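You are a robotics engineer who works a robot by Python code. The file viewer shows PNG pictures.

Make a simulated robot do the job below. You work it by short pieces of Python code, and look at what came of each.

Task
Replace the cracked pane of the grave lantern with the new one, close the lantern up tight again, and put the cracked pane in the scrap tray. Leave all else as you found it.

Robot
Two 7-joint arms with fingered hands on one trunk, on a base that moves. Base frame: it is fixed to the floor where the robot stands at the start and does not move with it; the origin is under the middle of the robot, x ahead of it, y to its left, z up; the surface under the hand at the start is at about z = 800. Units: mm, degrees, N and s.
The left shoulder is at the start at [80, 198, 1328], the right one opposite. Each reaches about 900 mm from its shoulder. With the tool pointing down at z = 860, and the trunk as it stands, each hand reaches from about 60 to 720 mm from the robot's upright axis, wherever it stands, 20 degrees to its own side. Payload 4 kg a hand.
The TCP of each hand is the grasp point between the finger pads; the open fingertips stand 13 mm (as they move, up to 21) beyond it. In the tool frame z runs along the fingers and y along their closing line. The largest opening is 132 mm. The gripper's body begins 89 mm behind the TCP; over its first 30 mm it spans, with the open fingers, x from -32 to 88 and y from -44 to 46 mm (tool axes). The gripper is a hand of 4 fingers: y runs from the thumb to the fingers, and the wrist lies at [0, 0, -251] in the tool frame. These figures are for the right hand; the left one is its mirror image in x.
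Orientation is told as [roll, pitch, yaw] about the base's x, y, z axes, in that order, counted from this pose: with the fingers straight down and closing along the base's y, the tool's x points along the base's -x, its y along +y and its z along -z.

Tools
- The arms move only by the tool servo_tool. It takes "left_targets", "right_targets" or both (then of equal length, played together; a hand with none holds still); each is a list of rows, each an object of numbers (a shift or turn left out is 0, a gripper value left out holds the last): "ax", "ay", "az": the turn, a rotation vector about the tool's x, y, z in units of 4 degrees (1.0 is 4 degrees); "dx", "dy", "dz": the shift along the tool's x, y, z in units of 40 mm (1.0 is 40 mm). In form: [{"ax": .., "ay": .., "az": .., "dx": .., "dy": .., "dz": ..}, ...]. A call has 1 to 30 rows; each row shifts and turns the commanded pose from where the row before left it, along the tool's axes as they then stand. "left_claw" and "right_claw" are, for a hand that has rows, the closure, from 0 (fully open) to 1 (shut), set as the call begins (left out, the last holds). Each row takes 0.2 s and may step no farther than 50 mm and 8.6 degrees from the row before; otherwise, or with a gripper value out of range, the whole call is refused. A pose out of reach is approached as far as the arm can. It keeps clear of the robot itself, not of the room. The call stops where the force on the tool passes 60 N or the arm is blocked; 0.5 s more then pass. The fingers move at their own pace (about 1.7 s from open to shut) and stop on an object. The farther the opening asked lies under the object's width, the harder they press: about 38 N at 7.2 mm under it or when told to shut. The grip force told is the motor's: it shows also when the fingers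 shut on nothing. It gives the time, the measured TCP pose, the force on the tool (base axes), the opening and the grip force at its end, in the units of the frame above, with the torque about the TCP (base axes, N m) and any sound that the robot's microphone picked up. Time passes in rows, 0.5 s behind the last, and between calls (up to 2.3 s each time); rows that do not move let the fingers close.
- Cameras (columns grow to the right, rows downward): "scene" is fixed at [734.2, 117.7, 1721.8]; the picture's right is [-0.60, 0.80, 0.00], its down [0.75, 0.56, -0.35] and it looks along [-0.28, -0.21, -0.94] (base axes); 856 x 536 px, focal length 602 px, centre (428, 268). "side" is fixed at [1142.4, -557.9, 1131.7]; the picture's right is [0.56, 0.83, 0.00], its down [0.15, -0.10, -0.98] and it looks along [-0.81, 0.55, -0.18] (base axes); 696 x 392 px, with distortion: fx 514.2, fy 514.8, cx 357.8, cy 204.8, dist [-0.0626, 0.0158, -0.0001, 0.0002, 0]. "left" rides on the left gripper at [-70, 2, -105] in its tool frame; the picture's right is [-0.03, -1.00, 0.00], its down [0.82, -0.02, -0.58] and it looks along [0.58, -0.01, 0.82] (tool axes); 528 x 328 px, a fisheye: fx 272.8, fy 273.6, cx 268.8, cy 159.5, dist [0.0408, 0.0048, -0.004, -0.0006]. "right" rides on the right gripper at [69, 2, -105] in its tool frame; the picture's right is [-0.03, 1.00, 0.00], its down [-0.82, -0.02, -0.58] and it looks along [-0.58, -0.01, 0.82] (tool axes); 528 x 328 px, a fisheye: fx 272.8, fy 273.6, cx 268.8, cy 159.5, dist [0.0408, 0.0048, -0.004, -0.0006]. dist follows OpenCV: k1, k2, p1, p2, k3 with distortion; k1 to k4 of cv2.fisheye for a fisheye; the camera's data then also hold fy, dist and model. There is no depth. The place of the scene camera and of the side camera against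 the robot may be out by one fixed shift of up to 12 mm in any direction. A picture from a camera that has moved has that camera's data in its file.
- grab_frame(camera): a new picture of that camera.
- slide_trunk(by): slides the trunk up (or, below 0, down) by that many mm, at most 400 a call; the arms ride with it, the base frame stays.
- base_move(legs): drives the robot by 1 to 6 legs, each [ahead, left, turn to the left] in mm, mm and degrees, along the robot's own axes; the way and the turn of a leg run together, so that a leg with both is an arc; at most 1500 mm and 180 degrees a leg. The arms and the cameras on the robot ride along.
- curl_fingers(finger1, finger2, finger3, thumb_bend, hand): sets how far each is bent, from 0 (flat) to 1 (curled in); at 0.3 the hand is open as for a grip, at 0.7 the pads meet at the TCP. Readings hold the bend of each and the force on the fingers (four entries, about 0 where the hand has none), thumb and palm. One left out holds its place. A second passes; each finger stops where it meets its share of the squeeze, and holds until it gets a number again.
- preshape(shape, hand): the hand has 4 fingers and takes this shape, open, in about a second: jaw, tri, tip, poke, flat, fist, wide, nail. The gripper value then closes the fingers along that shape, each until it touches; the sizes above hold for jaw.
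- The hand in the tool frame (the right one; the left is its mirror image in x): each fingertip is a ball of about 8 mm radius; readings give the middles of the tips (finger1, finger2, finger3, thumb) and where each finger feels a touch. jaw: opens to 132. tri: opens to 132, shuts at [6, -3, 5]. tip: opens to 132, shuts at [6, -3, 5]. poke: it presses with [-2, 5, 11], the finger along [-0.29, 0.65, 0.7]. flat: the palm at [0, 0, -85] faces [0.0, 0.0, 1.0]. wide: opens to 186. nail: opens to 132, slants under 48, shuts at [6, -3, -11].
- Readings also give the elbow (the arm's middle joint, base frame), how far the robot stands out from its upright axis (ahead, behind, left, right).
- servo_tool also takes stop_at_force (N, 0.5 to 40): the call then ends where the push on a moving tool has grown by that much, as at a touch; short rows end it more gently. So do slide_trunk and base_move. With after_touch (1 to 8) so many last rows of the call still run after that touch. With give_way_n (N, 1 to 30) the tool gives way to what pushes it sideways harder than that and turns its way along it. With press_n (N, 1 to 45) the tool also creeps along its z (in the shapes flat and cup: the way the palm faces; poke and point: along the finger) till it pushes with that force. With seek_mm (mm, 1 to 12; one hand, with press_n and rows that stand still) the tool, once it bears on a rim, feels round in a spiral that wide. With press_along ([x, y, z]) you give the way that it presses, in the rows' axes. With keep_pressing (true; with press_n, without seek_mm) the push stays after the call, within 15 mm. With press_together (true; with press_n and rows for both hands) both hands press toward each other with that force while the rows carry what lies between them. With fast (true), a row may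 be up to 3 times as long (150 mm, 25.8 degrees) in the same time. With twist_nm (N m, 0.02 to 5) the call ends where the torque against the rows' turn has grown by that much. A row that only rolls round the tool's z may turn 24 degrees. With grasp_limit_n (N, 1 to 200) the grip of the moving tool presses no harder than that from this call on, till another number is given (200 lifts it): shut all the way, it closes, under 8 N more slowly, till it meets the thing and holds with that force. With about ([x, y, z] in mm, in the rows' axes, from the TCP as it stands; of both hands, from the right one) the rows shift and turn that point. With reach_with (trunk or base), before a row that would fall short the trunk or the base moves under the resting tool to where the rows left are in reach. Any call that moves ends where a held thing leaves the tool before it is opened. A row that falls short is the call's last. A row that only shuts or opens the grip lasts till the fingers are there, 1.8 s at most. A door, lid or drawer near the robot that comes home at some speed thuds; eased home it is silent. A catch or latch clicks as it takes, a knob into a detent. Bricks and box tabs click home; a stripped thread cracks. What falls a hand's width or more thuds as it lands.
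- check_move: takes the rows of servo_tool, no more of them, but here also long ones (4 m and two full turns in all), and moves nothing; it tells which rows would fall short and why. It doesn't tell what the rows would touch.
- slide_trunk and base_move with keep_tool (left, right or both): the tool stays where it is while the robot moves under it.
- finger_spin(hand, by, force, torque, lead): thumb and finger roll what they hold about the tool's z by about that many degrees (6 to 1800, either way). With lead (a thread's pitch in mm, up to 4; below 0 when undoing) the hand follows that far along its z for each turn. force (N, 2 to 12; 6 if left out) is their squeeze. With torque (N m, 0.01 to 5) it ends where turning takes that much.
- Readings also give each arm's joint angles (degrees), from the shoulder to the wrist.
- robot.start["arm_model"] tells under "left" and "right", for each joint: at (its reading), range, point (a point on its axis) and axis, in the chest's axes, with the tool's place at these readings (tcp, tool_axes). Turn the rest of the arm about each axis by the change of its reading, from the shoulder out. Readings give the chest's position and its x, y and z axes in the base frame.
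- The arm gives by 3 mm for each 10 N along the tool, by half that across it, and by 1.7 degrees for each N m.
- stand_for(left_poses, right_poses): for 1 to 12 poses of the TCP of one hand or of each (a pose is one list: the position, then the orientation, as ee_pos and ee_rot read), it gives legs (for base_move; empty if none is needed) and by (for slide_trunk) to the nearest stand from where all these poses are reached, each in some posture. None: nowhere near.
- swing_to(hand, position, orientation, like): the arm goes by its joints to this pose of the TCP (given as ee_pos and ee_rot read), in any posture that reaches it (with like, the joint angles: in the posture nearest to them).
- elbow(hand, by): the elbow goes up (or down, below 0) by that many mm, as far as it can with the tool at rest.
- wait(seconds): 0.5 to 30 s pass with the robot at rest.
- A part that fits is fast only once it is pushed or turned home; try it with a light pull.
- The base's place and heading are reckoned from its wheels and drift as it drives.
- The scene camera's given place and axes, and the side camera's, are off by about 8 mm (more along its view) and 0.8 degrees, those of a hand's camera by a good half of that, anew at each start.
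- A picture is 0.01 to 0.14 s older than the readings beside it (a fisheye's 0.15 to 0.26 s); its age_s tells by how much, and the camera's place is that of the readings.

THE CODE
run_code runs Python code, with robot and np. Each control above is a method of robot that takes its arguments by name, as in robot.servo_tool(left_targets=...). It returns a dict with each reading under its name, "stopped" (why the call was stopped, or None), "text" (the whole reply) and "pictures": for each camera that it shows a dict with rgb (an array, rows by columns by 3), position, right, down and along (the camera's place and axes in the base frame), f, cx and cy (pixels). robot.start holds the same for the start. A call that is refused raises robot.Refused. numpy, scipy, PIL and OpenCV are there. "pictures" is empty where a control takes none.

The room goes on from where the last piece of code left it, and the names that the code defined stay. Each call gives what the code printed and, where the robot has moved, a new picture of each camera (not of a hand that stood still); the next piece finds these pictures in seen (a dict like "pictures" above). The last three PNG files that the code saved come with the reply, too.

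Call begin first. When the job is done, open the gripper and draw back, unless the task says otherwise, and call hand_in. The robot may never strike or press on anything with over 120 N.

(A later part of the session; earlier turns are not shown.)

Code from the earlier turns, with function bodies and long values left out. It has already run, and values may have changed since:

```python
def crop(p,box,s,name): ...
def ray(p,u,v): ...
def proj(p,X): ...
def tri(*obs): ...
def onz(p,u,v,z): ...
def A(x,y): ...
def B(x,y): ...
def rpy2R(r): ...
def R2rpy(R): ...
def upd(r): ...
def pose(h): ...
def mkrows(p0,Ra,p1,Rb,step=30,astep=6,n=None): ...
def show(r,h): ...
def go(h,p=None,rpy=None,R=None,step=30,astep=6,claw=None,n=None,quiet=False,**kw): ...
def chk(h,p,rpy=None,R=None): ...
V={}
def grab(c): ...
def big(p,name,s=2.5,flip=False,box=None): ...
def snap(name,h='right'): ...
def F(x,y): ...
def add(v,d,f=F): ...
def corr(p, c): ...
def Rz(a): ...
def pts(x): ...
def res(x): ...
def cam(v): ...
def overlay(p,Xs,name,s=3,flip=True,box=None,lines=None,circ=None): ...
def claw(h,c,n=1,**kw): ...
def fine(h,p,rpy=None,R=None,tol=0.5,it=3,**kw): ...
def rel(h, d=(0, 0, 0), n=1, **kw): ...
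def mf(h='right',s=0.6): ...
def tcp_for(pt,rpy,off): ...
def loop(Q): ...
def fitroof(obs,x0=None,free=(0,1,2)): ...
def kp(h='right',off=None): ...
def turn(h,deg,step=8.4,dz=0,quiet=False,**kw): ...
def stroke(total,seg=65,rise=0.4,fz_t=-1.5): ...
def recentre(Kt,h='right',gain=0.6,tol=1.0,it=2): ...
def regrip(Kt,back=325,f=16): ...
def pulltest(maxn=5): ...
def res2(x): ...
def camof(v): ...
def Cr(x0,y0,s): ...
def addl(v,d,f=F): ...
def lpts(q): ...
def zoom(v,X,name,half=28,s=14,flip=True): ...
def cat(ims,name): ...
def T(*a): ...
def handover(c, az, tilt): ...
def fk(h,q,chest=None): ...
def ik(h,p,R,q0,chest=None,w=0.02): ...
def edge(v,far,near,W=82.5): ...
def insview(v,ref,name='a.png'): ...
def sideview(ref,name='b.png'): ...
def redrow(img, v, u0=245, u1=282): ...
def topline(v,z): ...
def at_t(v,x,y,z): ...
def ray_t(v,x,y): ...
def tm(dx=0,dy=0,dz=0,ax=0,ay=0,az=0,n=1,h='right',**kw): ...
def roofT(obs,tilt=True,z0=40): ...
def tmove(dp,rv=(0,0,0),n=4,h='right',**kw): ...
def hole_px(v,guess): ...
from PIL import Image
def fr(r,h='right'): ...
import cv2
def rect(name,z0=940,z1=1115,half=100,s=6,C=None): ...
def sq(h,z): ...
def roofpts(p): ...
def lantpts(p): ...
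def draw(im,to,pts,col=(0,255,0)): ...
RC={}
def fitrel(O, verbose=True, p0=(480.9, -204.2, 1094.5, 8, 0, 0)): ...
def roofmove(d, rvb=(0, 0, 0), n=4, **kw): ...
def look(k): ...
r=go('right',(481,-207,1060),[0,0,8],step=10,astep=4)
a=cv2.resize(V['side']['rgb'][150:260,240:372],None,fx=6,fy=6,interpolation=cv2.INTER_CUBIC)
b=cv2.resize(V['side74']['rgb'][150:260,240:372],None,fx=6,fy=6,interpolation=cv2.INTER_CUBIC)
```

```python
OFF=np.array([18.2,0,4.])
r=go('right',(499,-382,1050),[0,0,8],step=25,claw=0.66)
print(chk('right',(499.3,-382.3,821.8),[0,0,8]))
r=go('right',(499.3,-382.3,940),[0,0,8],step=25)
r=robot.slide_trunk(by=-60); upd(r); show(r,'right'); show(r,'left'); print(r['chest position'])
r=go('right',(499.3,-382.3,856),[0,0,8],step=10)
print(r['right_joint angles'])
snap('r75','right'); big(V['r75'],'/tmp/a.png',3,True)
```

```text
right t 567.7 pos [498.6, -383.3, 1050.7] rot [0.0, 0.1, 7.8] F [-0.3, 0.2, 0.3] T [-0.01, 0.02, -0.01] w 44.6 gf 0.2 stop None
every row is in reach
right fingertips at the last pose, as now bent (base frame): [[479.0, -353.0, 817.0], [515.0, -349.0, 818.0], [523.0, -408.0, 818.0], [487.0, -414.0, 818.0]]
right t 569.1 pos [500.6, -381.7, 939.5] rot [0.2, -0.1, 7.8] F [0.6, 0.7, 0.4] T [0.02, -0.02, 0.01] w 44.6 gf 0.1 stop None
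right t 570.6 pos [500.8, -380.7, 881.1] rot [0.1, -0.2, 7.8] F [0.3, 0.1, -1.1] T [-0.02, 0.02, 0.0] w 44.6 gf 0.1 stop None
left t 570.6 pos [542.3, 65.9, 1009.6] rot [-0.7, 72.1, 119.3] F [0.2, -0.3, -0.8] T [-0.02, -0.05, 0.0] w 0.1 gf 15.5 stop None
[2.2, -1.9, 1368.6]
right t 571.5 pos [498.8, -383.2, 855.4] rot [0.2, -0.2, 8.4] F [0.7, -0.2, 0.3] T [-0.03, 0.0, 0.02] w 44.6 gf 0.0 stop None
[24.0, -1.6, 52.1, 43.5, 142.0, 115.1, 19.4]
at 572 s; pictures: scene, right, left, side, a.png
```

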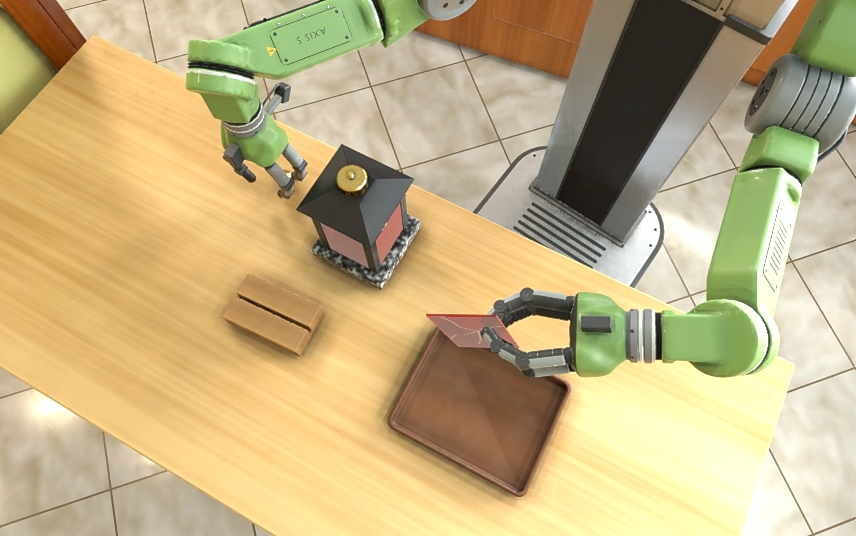

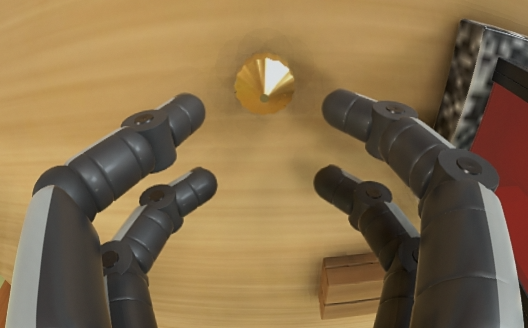

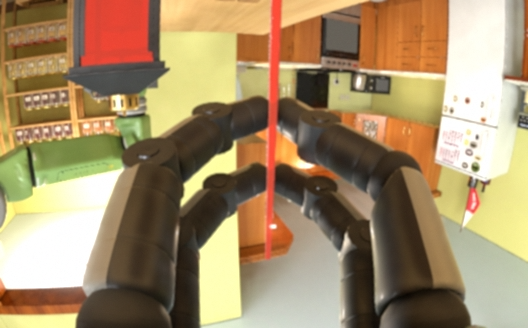

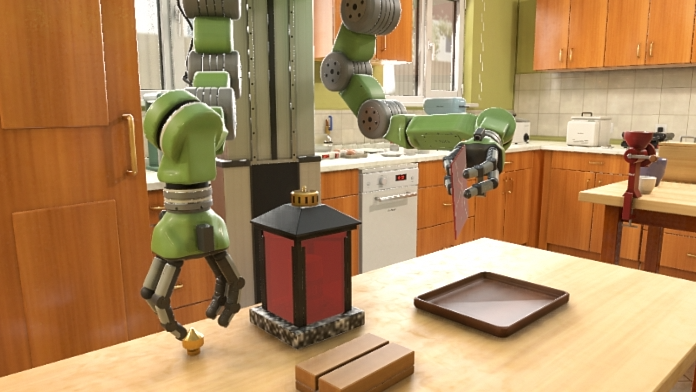

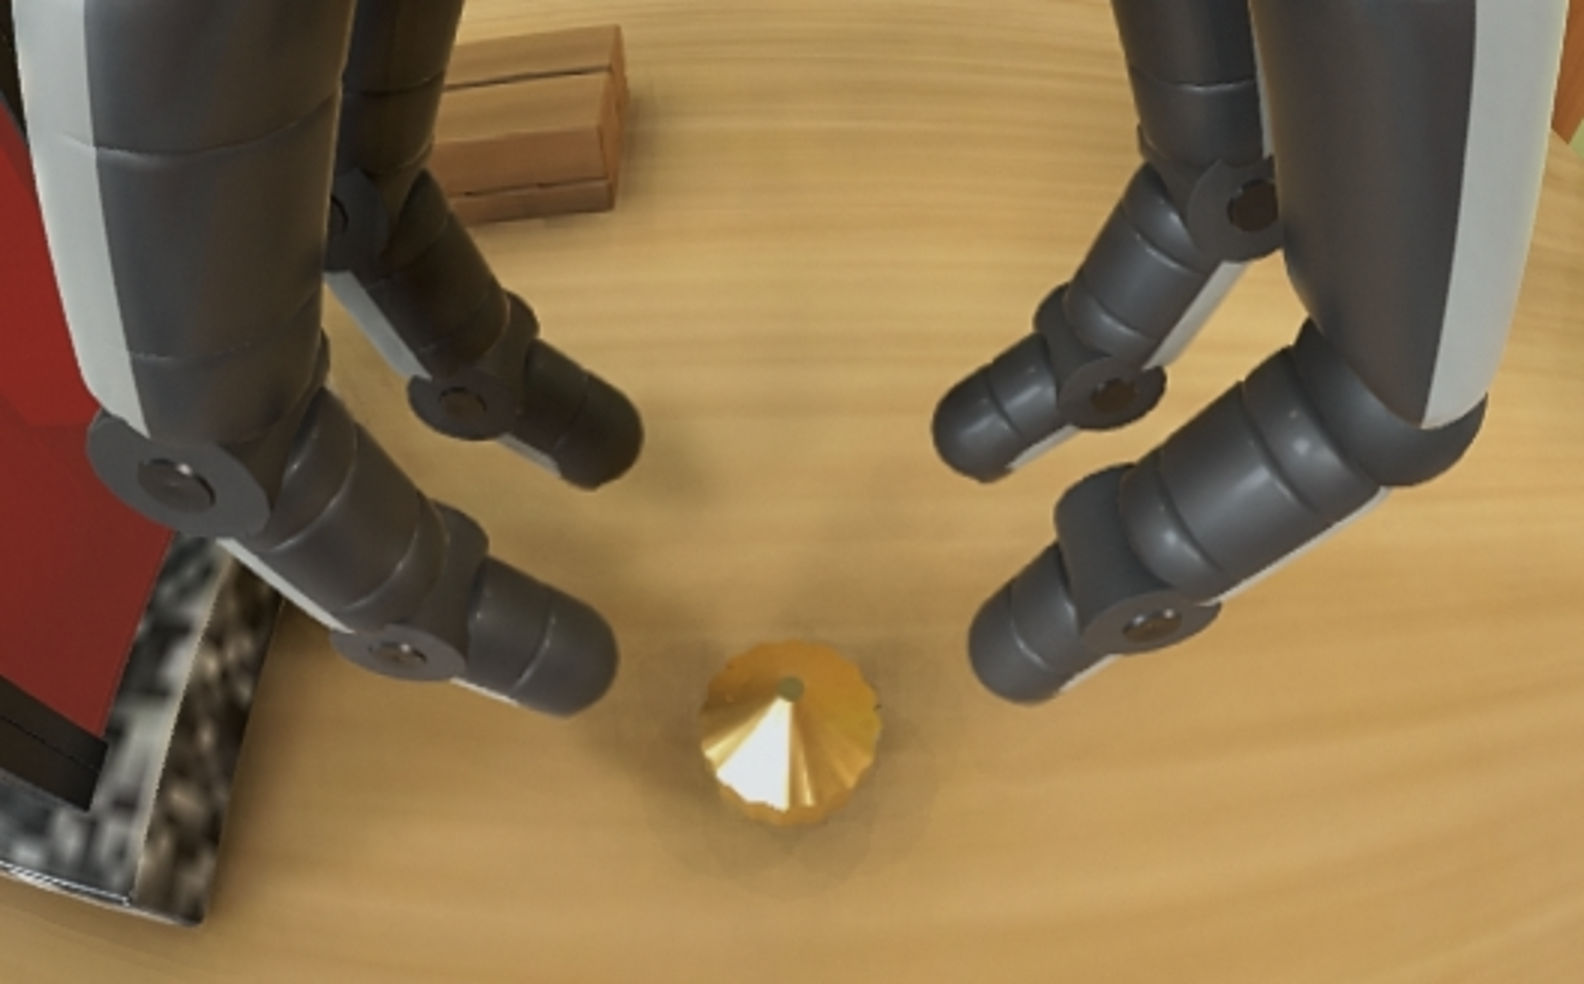

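```python
print(at_t('',790,688,16.4), at_t('',791,572,-17.2), at_t('',791,572,-18.2))
q=np.ravel(at_t('',790,688,16.4))
ref=np.ravel(at_t('',791,572,-17.2))
r=tm(q[0]-ref[0],q[1]-ref[1],20,n=5)
r=tm(0,0,pose('right')[0][2]-821.8,n=6,stop_at_force=4)
mf('right')
snap('r76','right'); big(V['r76'],'/tmp/a.png',3,True)
crop(grab('side'),(140,290,260,370),8,'/tmp/b.png')
```

```text
[17.65  0.73 16.4 ] [ 17.67   1.08 -17.2 ] [ 18.25   1.11 -18.2 ]
right t 573.3 pos [497.5, -383.8, 837.7] rot [0.1, -0.2, 8.4] F [-0.1, 0.0, 0.0] T [0.02, 0.01, 0.04] w 44.6 gf 0.3 stop None
right t 575.0 pos [497.9, -382.9, 818.6] rot [0.2, -0.2, 8.4] F [0.2, 0.3, -0.5] T [0.0, 0.03, 0.01] w 44.6 gf 0.0 stop None
  meanF [-0.11, -0.04, 0.19] T [0.02, 0.01, 0.05] pos [497.9, -382.7, 818.7] [0.2, -0.2, 8.4] ff [0.0, 0.1, 0.1, 0.1, 0.0, 0.0] None
at 576 s; pictures: scene, right, side, a.png, b.png
```

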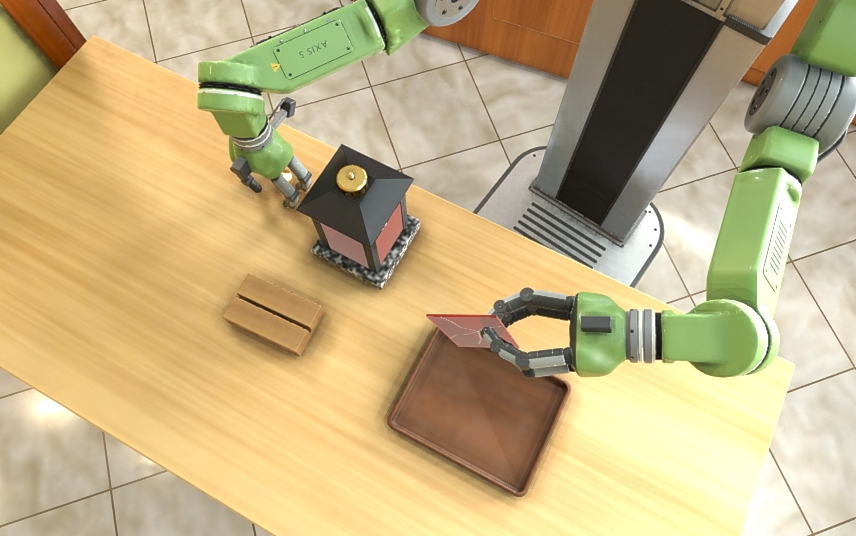

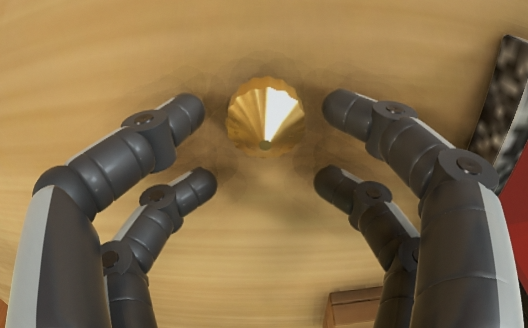

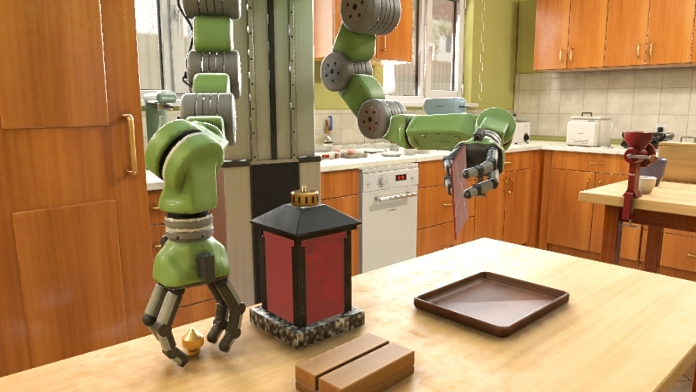

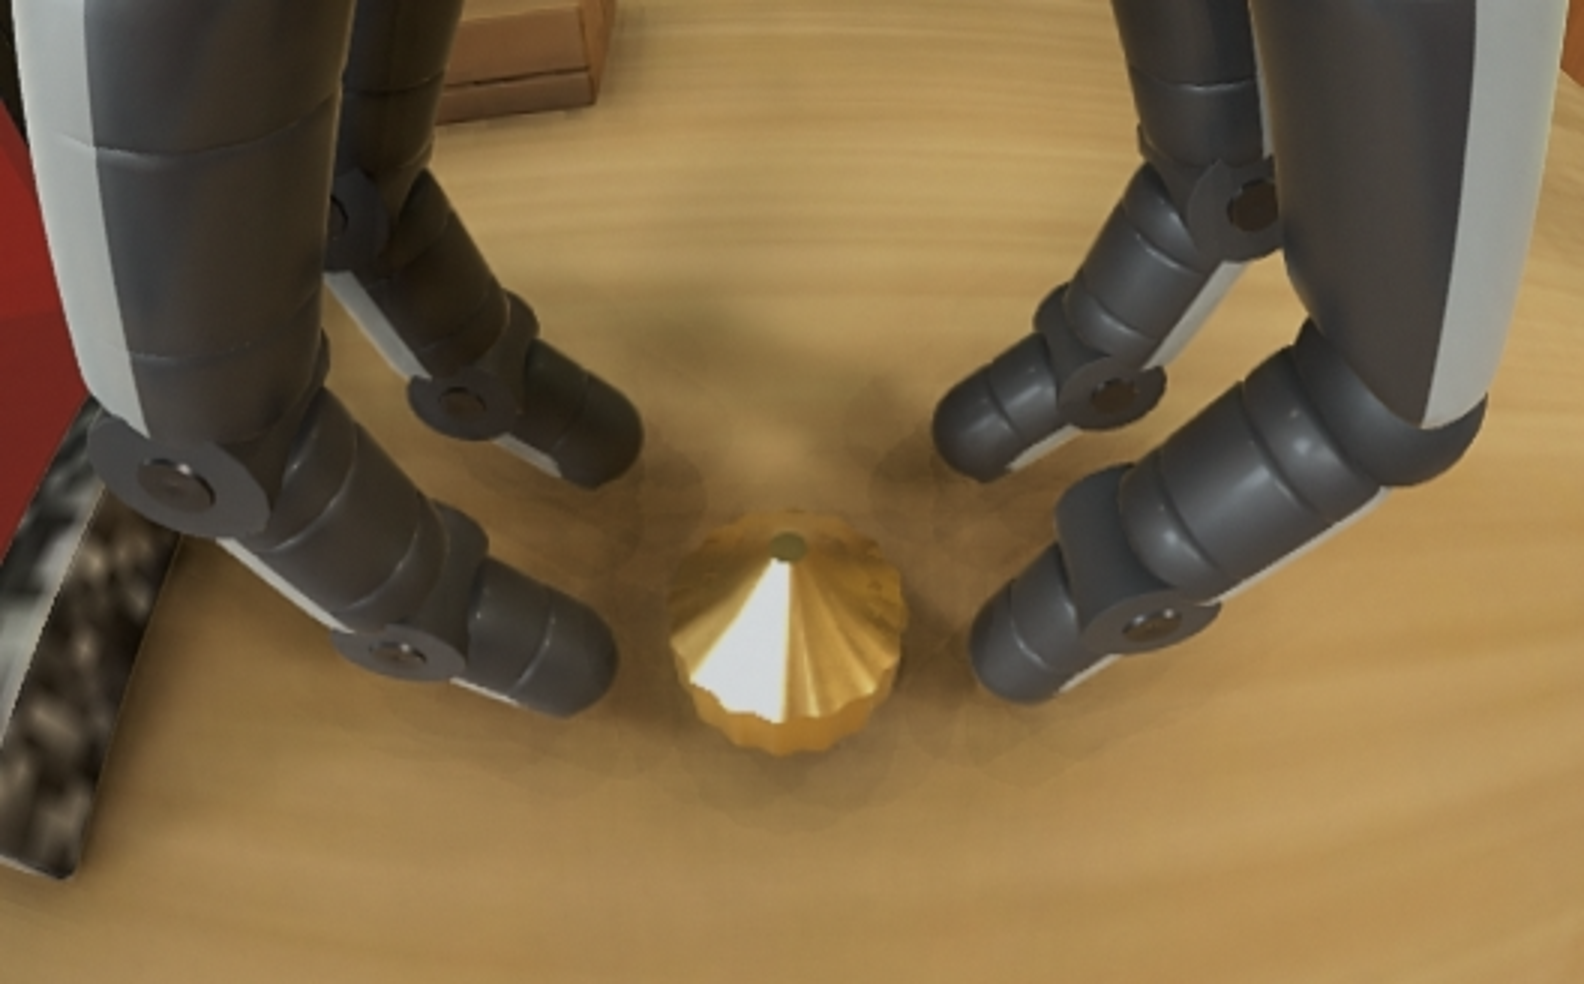

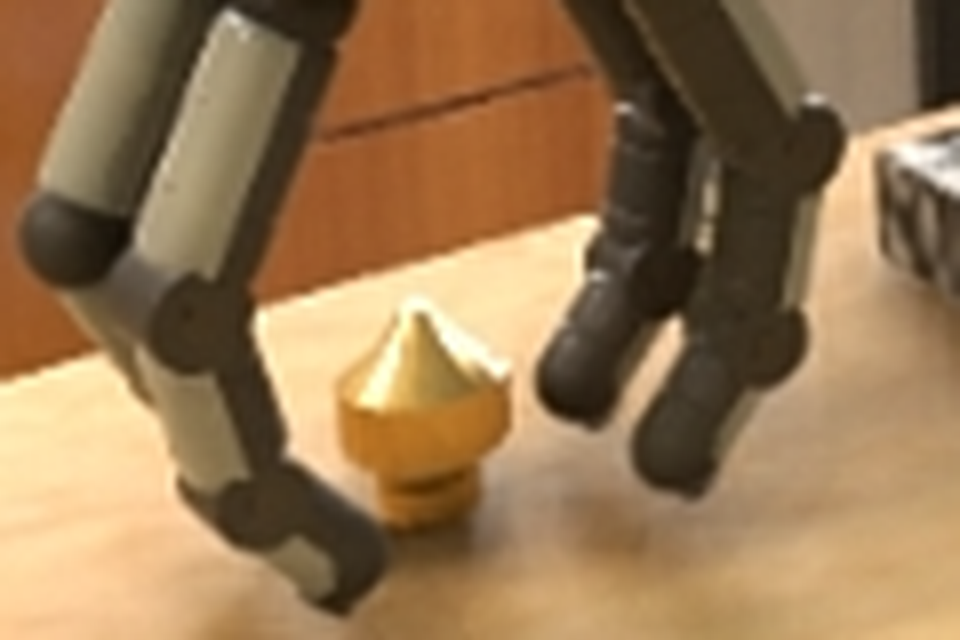

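```python
print(at_t('',788,547,-20.3))
r=tm(-0.8,0.4,-2.8,n=3)
mf('right')
snap('r77','right'); big(V['r77'],'/tmp/a.png',3,True)
```

```text
[ 16.37   1.42 -20.3 ]
right t 576.7 pos [498.9, -382.2, 821.7] rot [0.2, -0.3, 8.4] F [-0.5, 0.2, -0.3] T [0.01, 0.01, 0.0] w 44.6 gf 0.0 stop None
  meanF [0.08, 0.03, 0.2] T [0.03, 0.01, 0.01] pos [499.1, -381.8, 821.7] [0.2, -0.2, 8.4] ff [0.0, 0.0, 0.0, 0.0, 0.0, 0.0] None
at 578 s; pictures: scene, side, a.png
```

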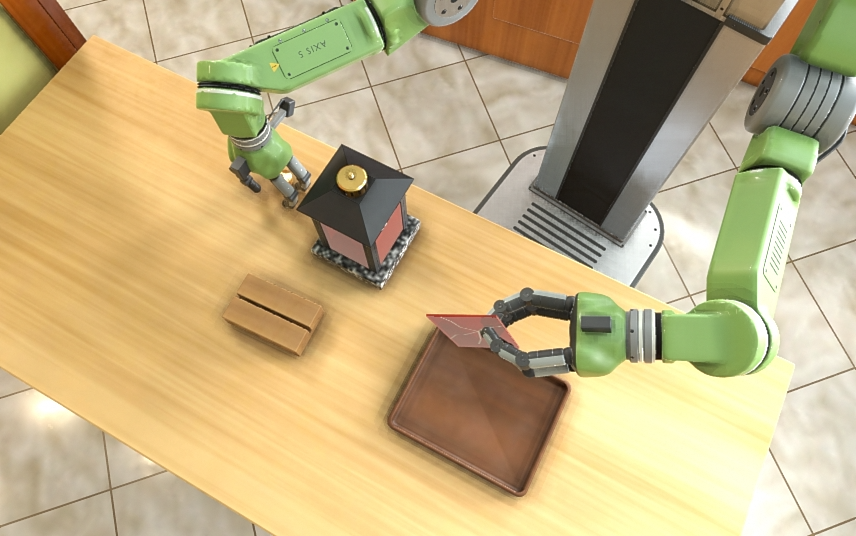

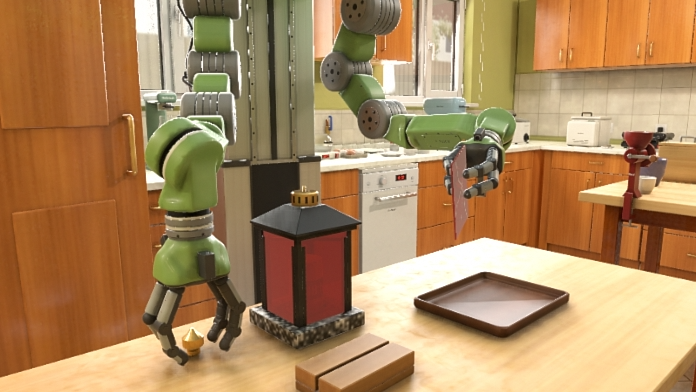

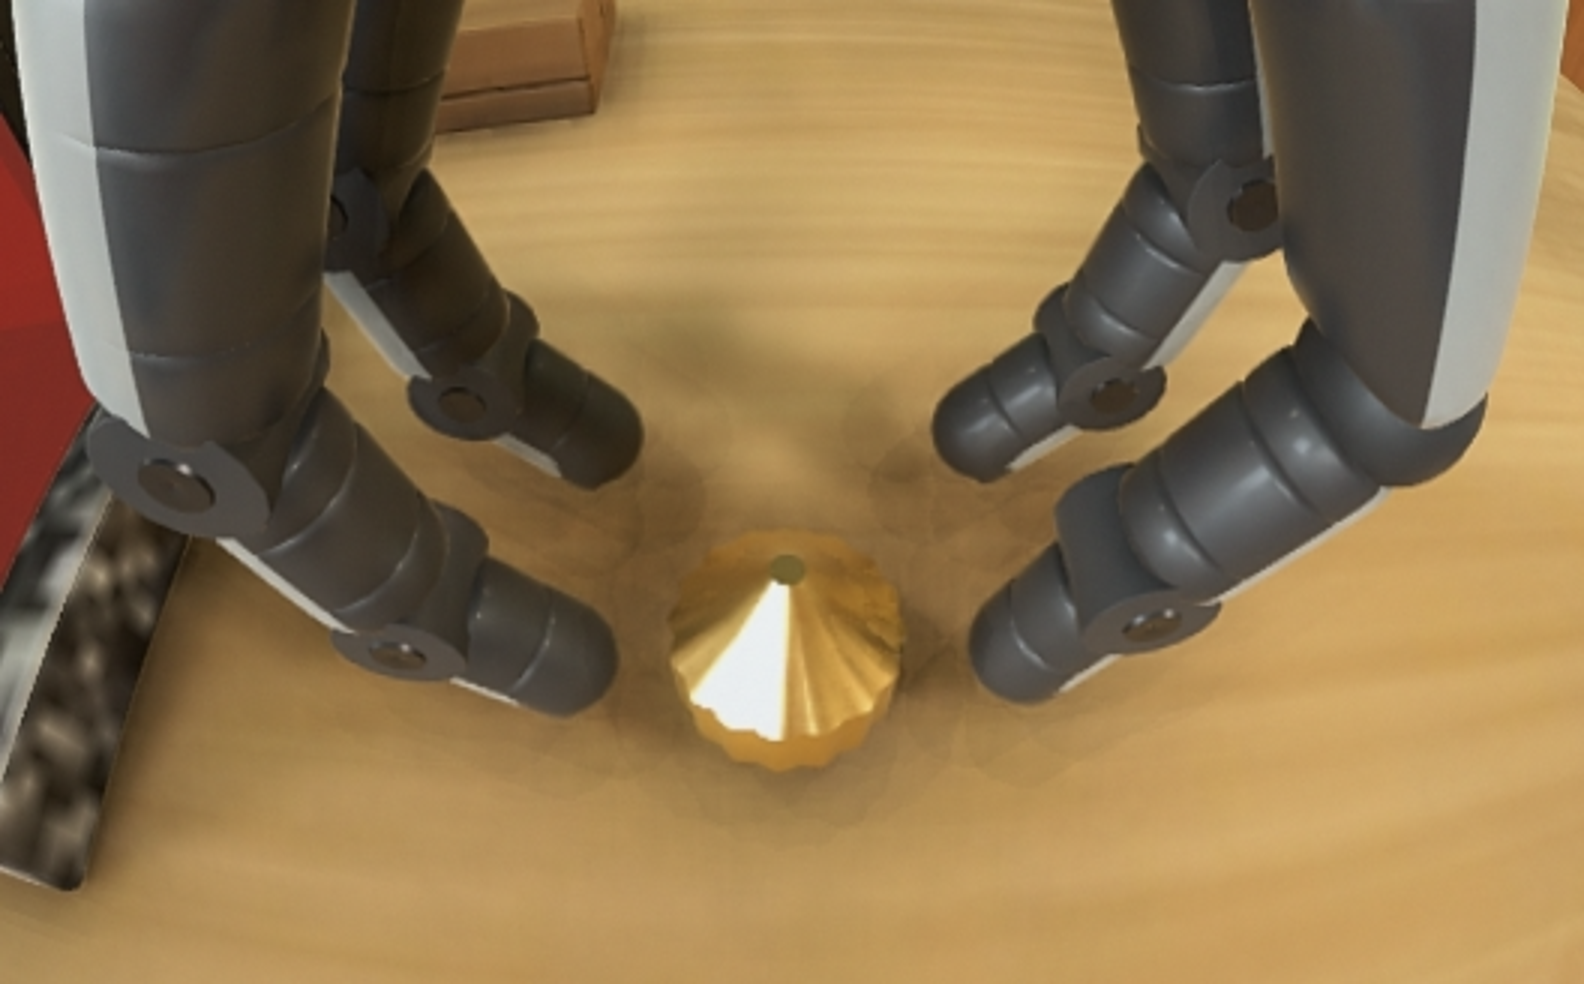

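```python
r=claw('right',0.74,n=2)
r=claw('right',1.0,n=5,grasp_limit_n=16); fr(r)
snap('r78','right')
r=rel('right',(0,0,8),n=3)
r=robot.wait(seconds=2); upd(r); fr(r); print(r['right_mean force'])
snap('r79','right'); big(V['r78'],'/tmp/a.png',3,True); big(V['r79'],'/tmp/b.png',3,True)
```

```text
right t 578.9 pos [499.1, -381.8, 821.7] rot [0.2, -0.3, 8.4] F [0.2, -0.3, -0.4] T [0.0, 0.01, -0.04] w 34.1 gf 0.0 stop None
  tips [[18.0, 25.2, 5.0], [-18.0, 23.7, 5.7], [-17.1, -24.5, 4.9], [17.5, -25.4, 5.1]] ff [0.1, 0.0, 0.1, 0.0, 0.0, 0.0]
right t 580.8 pos [499.1, -381.9, 821.4] rot [0.2, -0.2, 8.4] F [0.5, 0.0, 0.3] T [0.0, -0.01, 0.01] w 14.6 gf 16.2 stop None
  tips [[17.4, 17.0, 4.6], [-17.8, 3.6, 3.8], [-17.5, -5.6, 4.0], [18.3, -19.4, 4.5]] ff [13.8, 0.1, 0.0, 0.0, 13.7, 0.0]
bend [0.64, 0.72, 0.71, 0.63] ff [13.8, 0.1, 0.0, 0.0, 13.7, 0.0] tips [[17.4, 17.0, 4.6], [-17.8, 3.6, 3.8], [-17.5, -5.6, 4.0], [18.3, -19.4, 4.5]] touch [[17.9, 13.4, 4.8], None, None, [17.8, -14.2, 5.4]] F [0.5, 0.0, 0.3] stop None
right t 582.3 pos [499.2, -380.8, 829.4] rot [0.2, -0.3, 8.4] F [0.4, 0.5, -0.8] T [-0.02, -0.02, 0.0] w 14.8 gf 15.7 stop None
bend [0.64, 0.72, 0.71, 0.63] ff [15.4, 0.1, 0.1, 0.1, 15.2, 0.0] tips [[17.4, 17.0, 4.6], [-17.8, 3.6, 3.8], [-17.5, -5.6, 4.0], [18.3, -19.4, 4.5]] touch [[18.9, 13.3, 5.3], None, None, [18.0, -14.0, 4.5]] F [-0.4, -0.3, 0.3] stop None
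[-0.02, 0.02, -0.64]
at 585 s; pictures: scene, right, side, a.png, b.png
```

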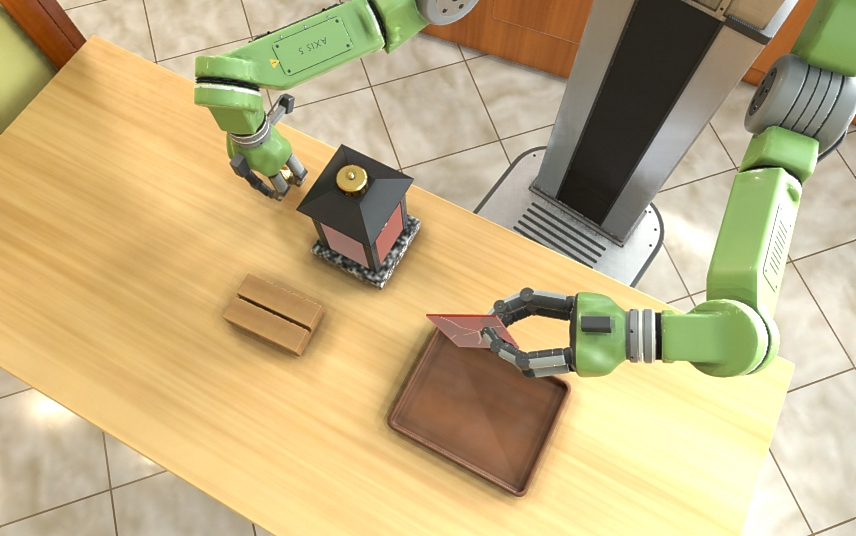

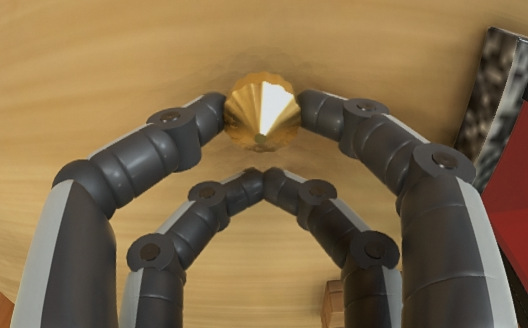

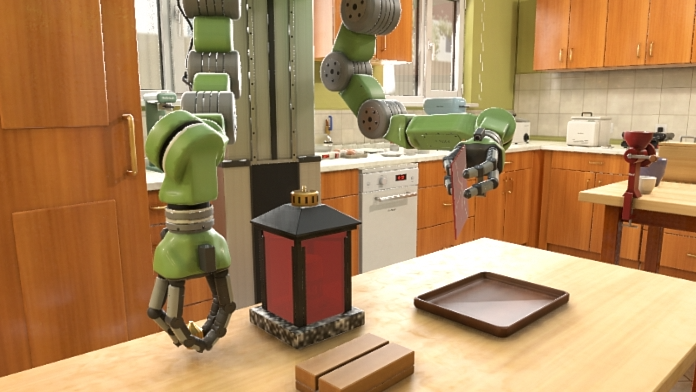

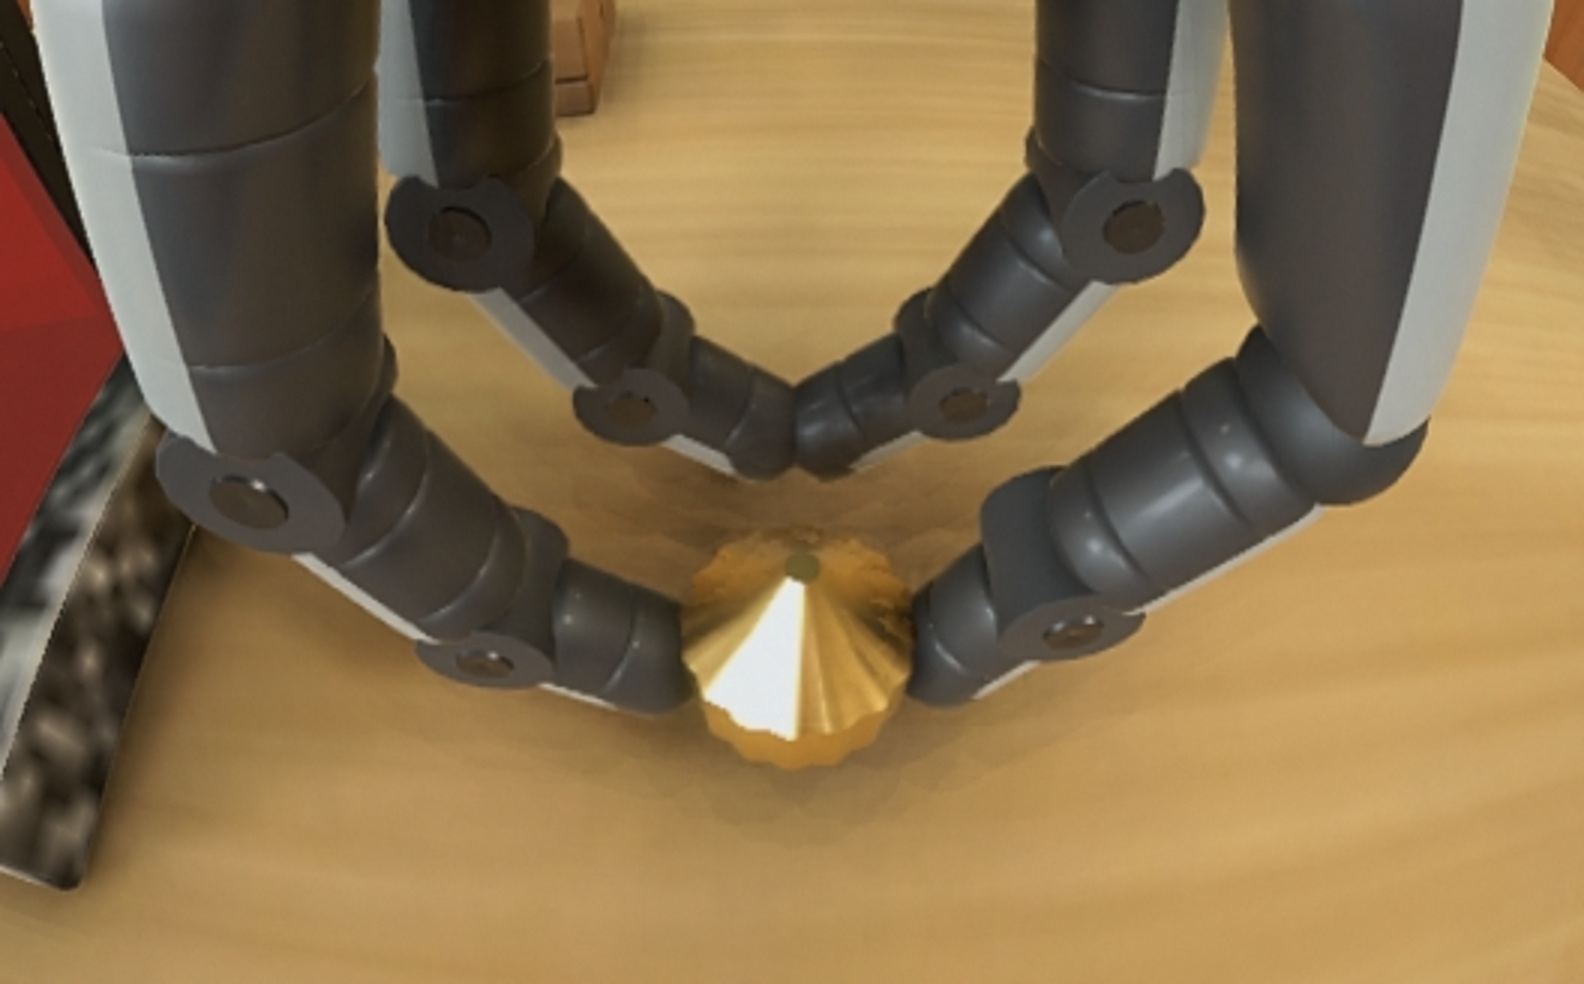

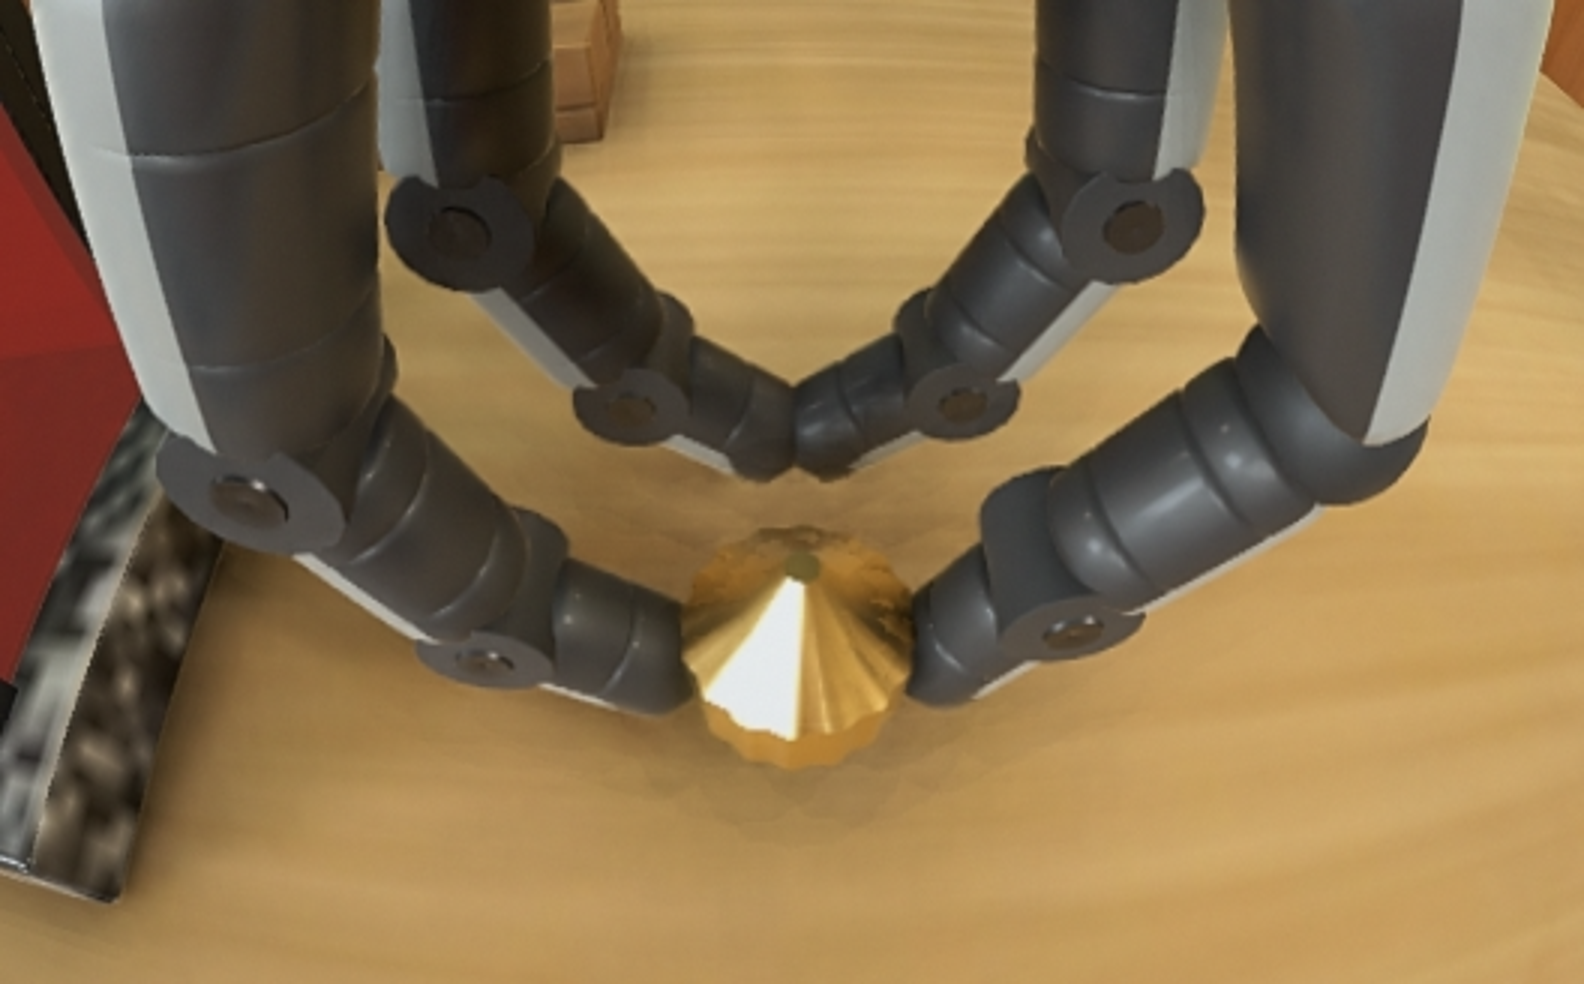

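```python
r=go('right',(499,-382,960),[0,0,8],step=20)
r=robot.slide_trunk(by=62); upd(r); show(r,'right'); print(r['chest position'])
r=go('right',(499,-382,1075),[0,0,8],step=20)
OFF=np.array([17.6,-0.8,4.])
tp=tcp_for(np.array([480.4,-207.5,1062]),[0,0,8],OFF); print(tp)
r=go('right',tp,[0,0,8],step=20)
tp=tcp_for(np.array([480.4,-207.5,1046]),[0,0,8],OFF)
r=go('right',tp,[0,0,8],step=4)
r=robot.wait(seconds=0.6); upd(r); fr(r); print(kp('right',OFF), r['right_joint angles'])
def look2(k,z0=990,z1=1080,half=45,s=12):
    snap('l%d'%k,'left'); V['side%d'%k]=grab('side'); snap('r%d'%k,'right')
    ims=[]
    for nm in ['l%d'%k,'side%d'%k]:
        im,to,rt=rect(nm,z0,z1,half,s*0.75); RC[nm]=(to,rt); ims.append(im)
    Image.fromarray(np.hstack(ims)).save('/tmp/a.png')
    big(V['r%d'%k],'/tmp/b.png',3,True)
look2(80)
```

```text
right t 586.6 pos [500.3, -381.3, 959.5] rot [-0.3, -0.1, 7.9] F [0.2, 0.8, -0.4] T [-0.01, -0.01, 0.0] w 14.8 gf 16.2 stop None
right t 587.9 pos [501.1, -382.4, 1022.6] rot [-0.3, -0.1, 7.9] F [-0.5, 0.3, -0.5] T [0.03, 0.0, 0.0] w 14.8 gf 16.6 stop None
[3.6, -0.8, 1424.1]
right t 588.8 pos [498.5, -379.4, 1071.9] rot [0.1, 0.0, 7.8] F [0.0, -0.1, -0.1] T [0.01, -0.01, -0.01] w 14.8 gf 15.9 stop None
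[ 497.72 -204.26 1066.  ]
right t 591.5 pos [497.0, -208.2, 1068.2] rot [0.0, 0.2, 8.2] F [0.0, -0.6, -0.8] T [-0.01, -0.03, -0.03] w 14.8 gf 15.8 stop None
right t 593.2 pos [497.7, -202.2, 1050.3] rot [-0.1, 0.0, 7.9] F [-0.3, 0.2, -0.7] T [-0.01, -0.01, -0.01] w 14.8 gf 16.5 stop None
bend [0.64, 0.72, 0.71, 0.63] ff [15.1, 0.1, 0.1, 0.0, 15.2, 0.0] tips [[17.4, 17.0, 4.6], [-17.8, 3.6, 3.8], [-17.5, -5.6, 4.0], [18.3, -19.4, 4.5]] touch [[18.0, 13.4, 4.1], None, None, [18.0, -13.8, 5.0]] F [0.0, 0.3, -0.6] stop None
[ 480.47 -205.52 1046.23] [0.6, -16.1, 79.1, 48.6, 121.4, 145.9, 22.9]
at 595 s; pictures: scene, right, left, side, a.png, b.png
```

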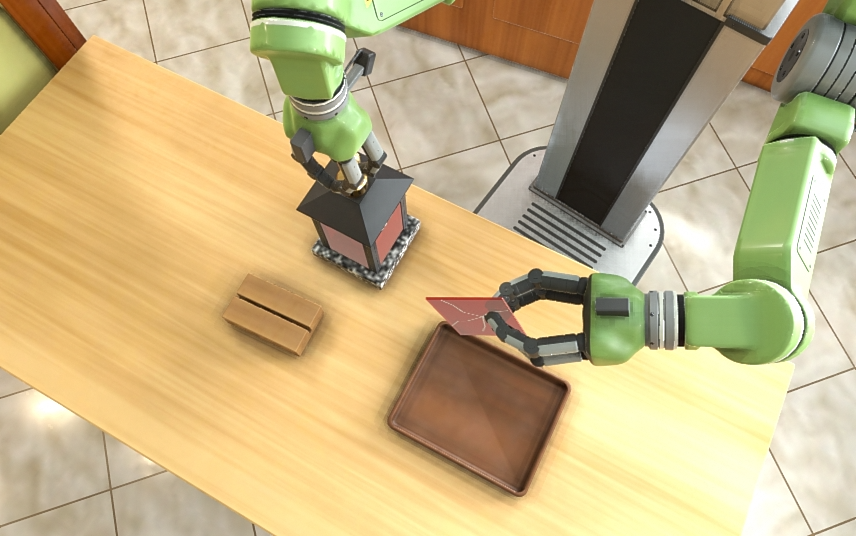

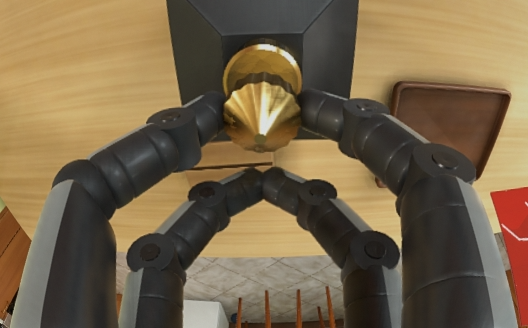

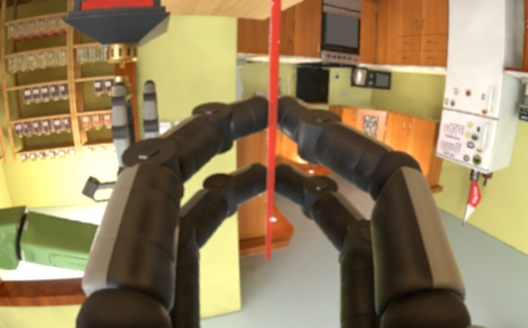

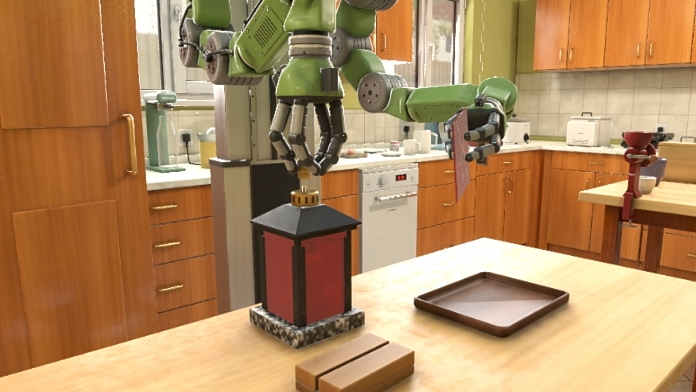

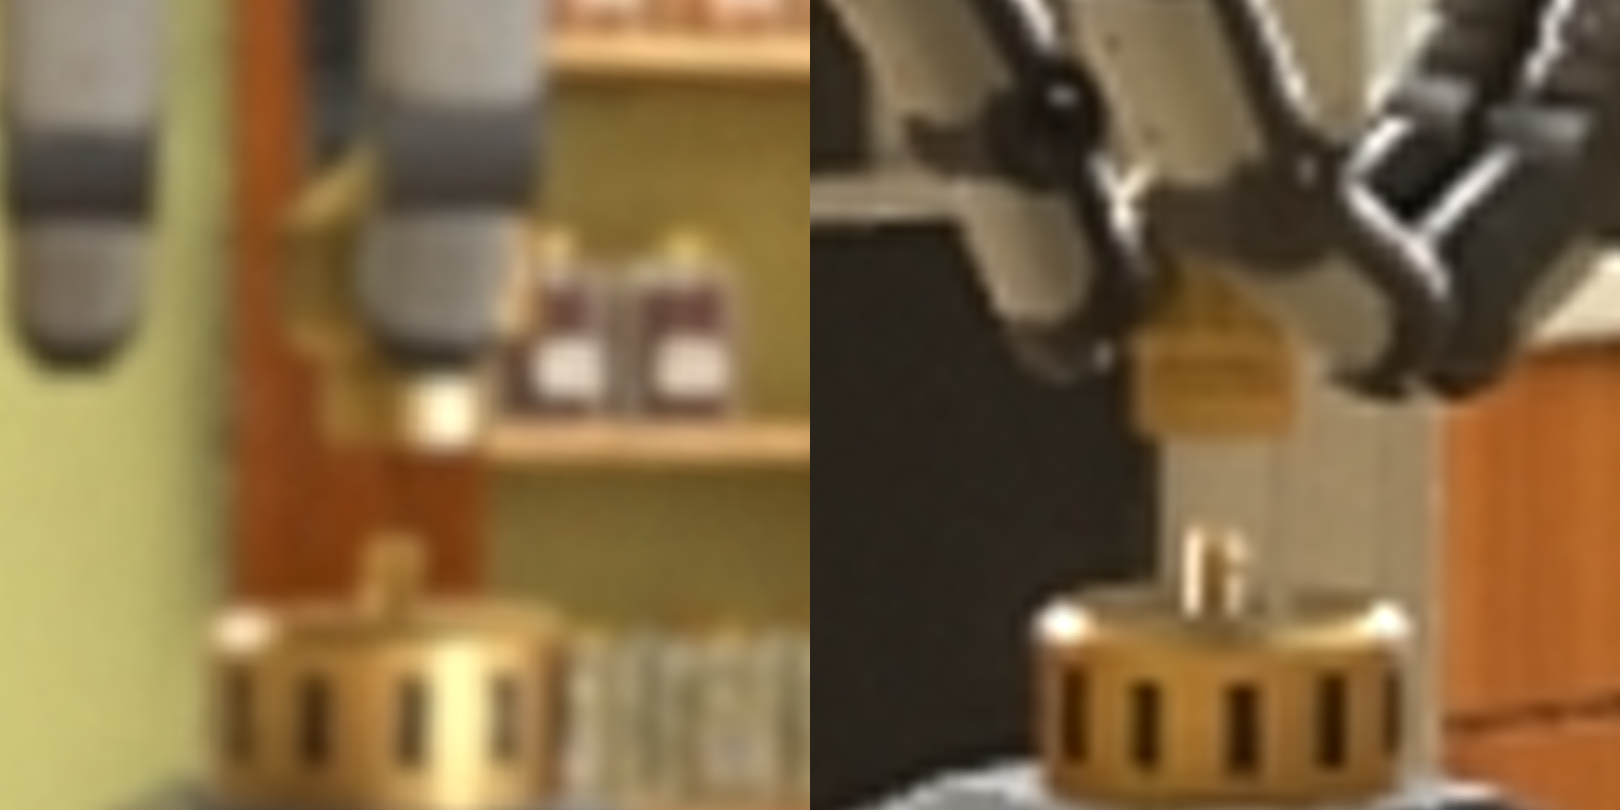

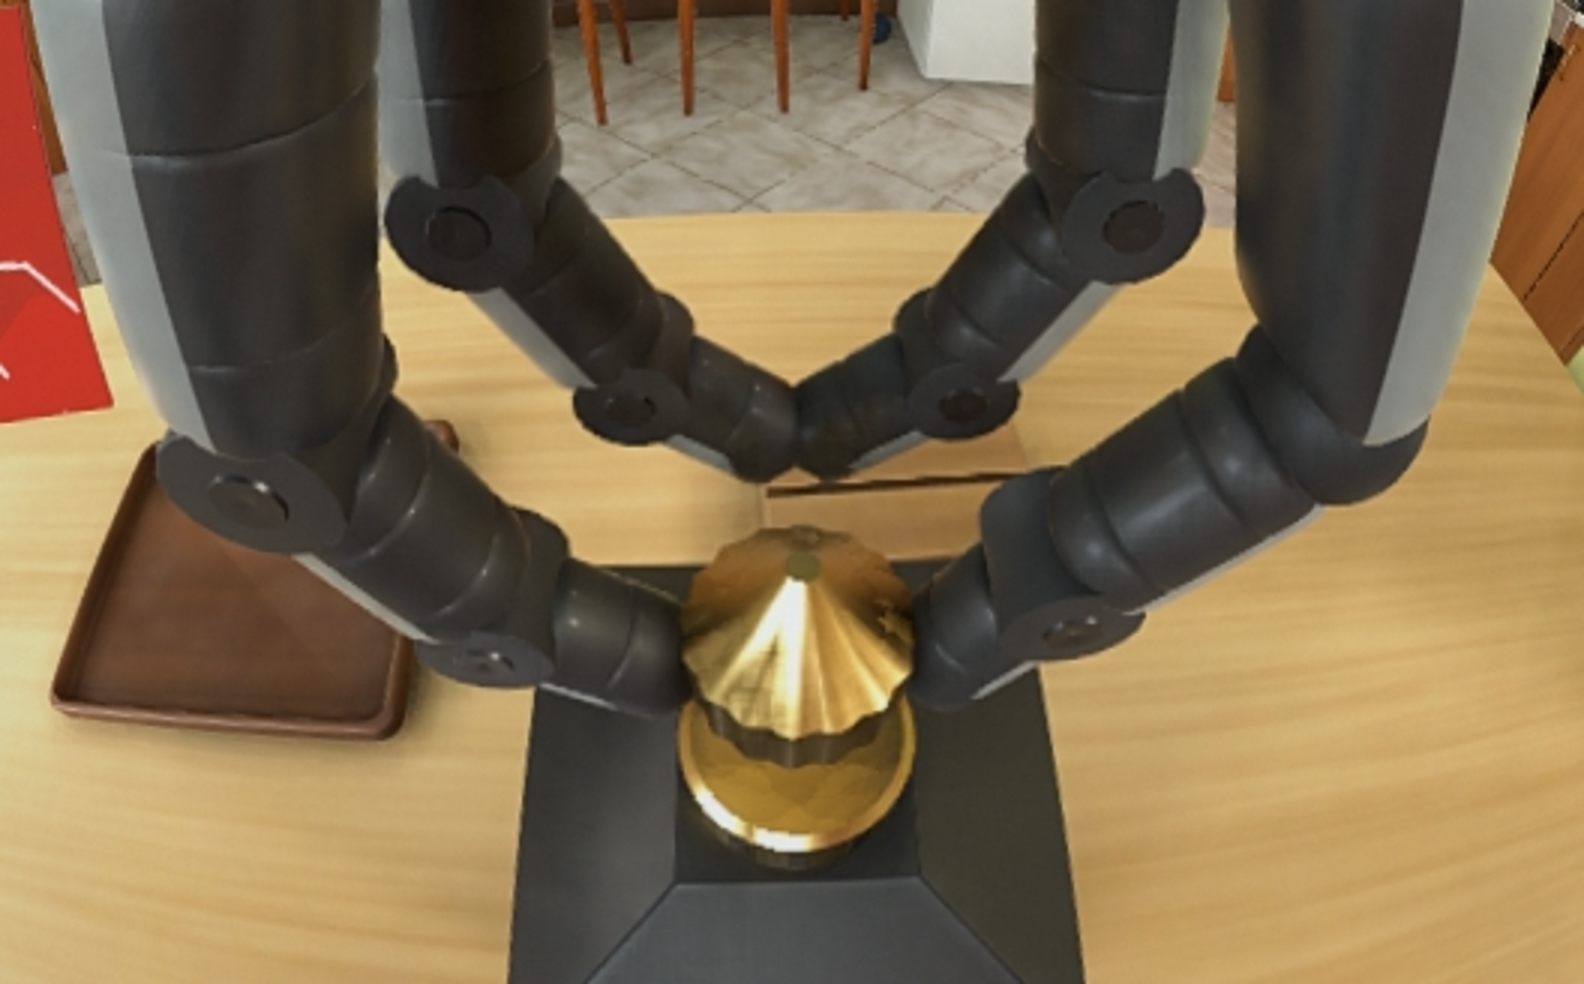

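```python
r=roofmove((1.1,-0.9,-7),n=6)
r=robot.wait(seconds=0.6); upd(r); print(kp('right',OFF), r['right_mean force'])
look2(81)
```

```text
right t 596.4 pos [499.4, -203.8, 1043.4] rot [-0.1, 0.1, 7.9] F [-0.1, -0.1, 0.3] T [0.01, 0.01, 0.02] w 14.8 gf 16.1 stop None
[ 482.07 -207.02 1039.43] [0.21, -0.09, -0.36]
at 598 s; pictures: scene, right, side, a.png, b.png
```

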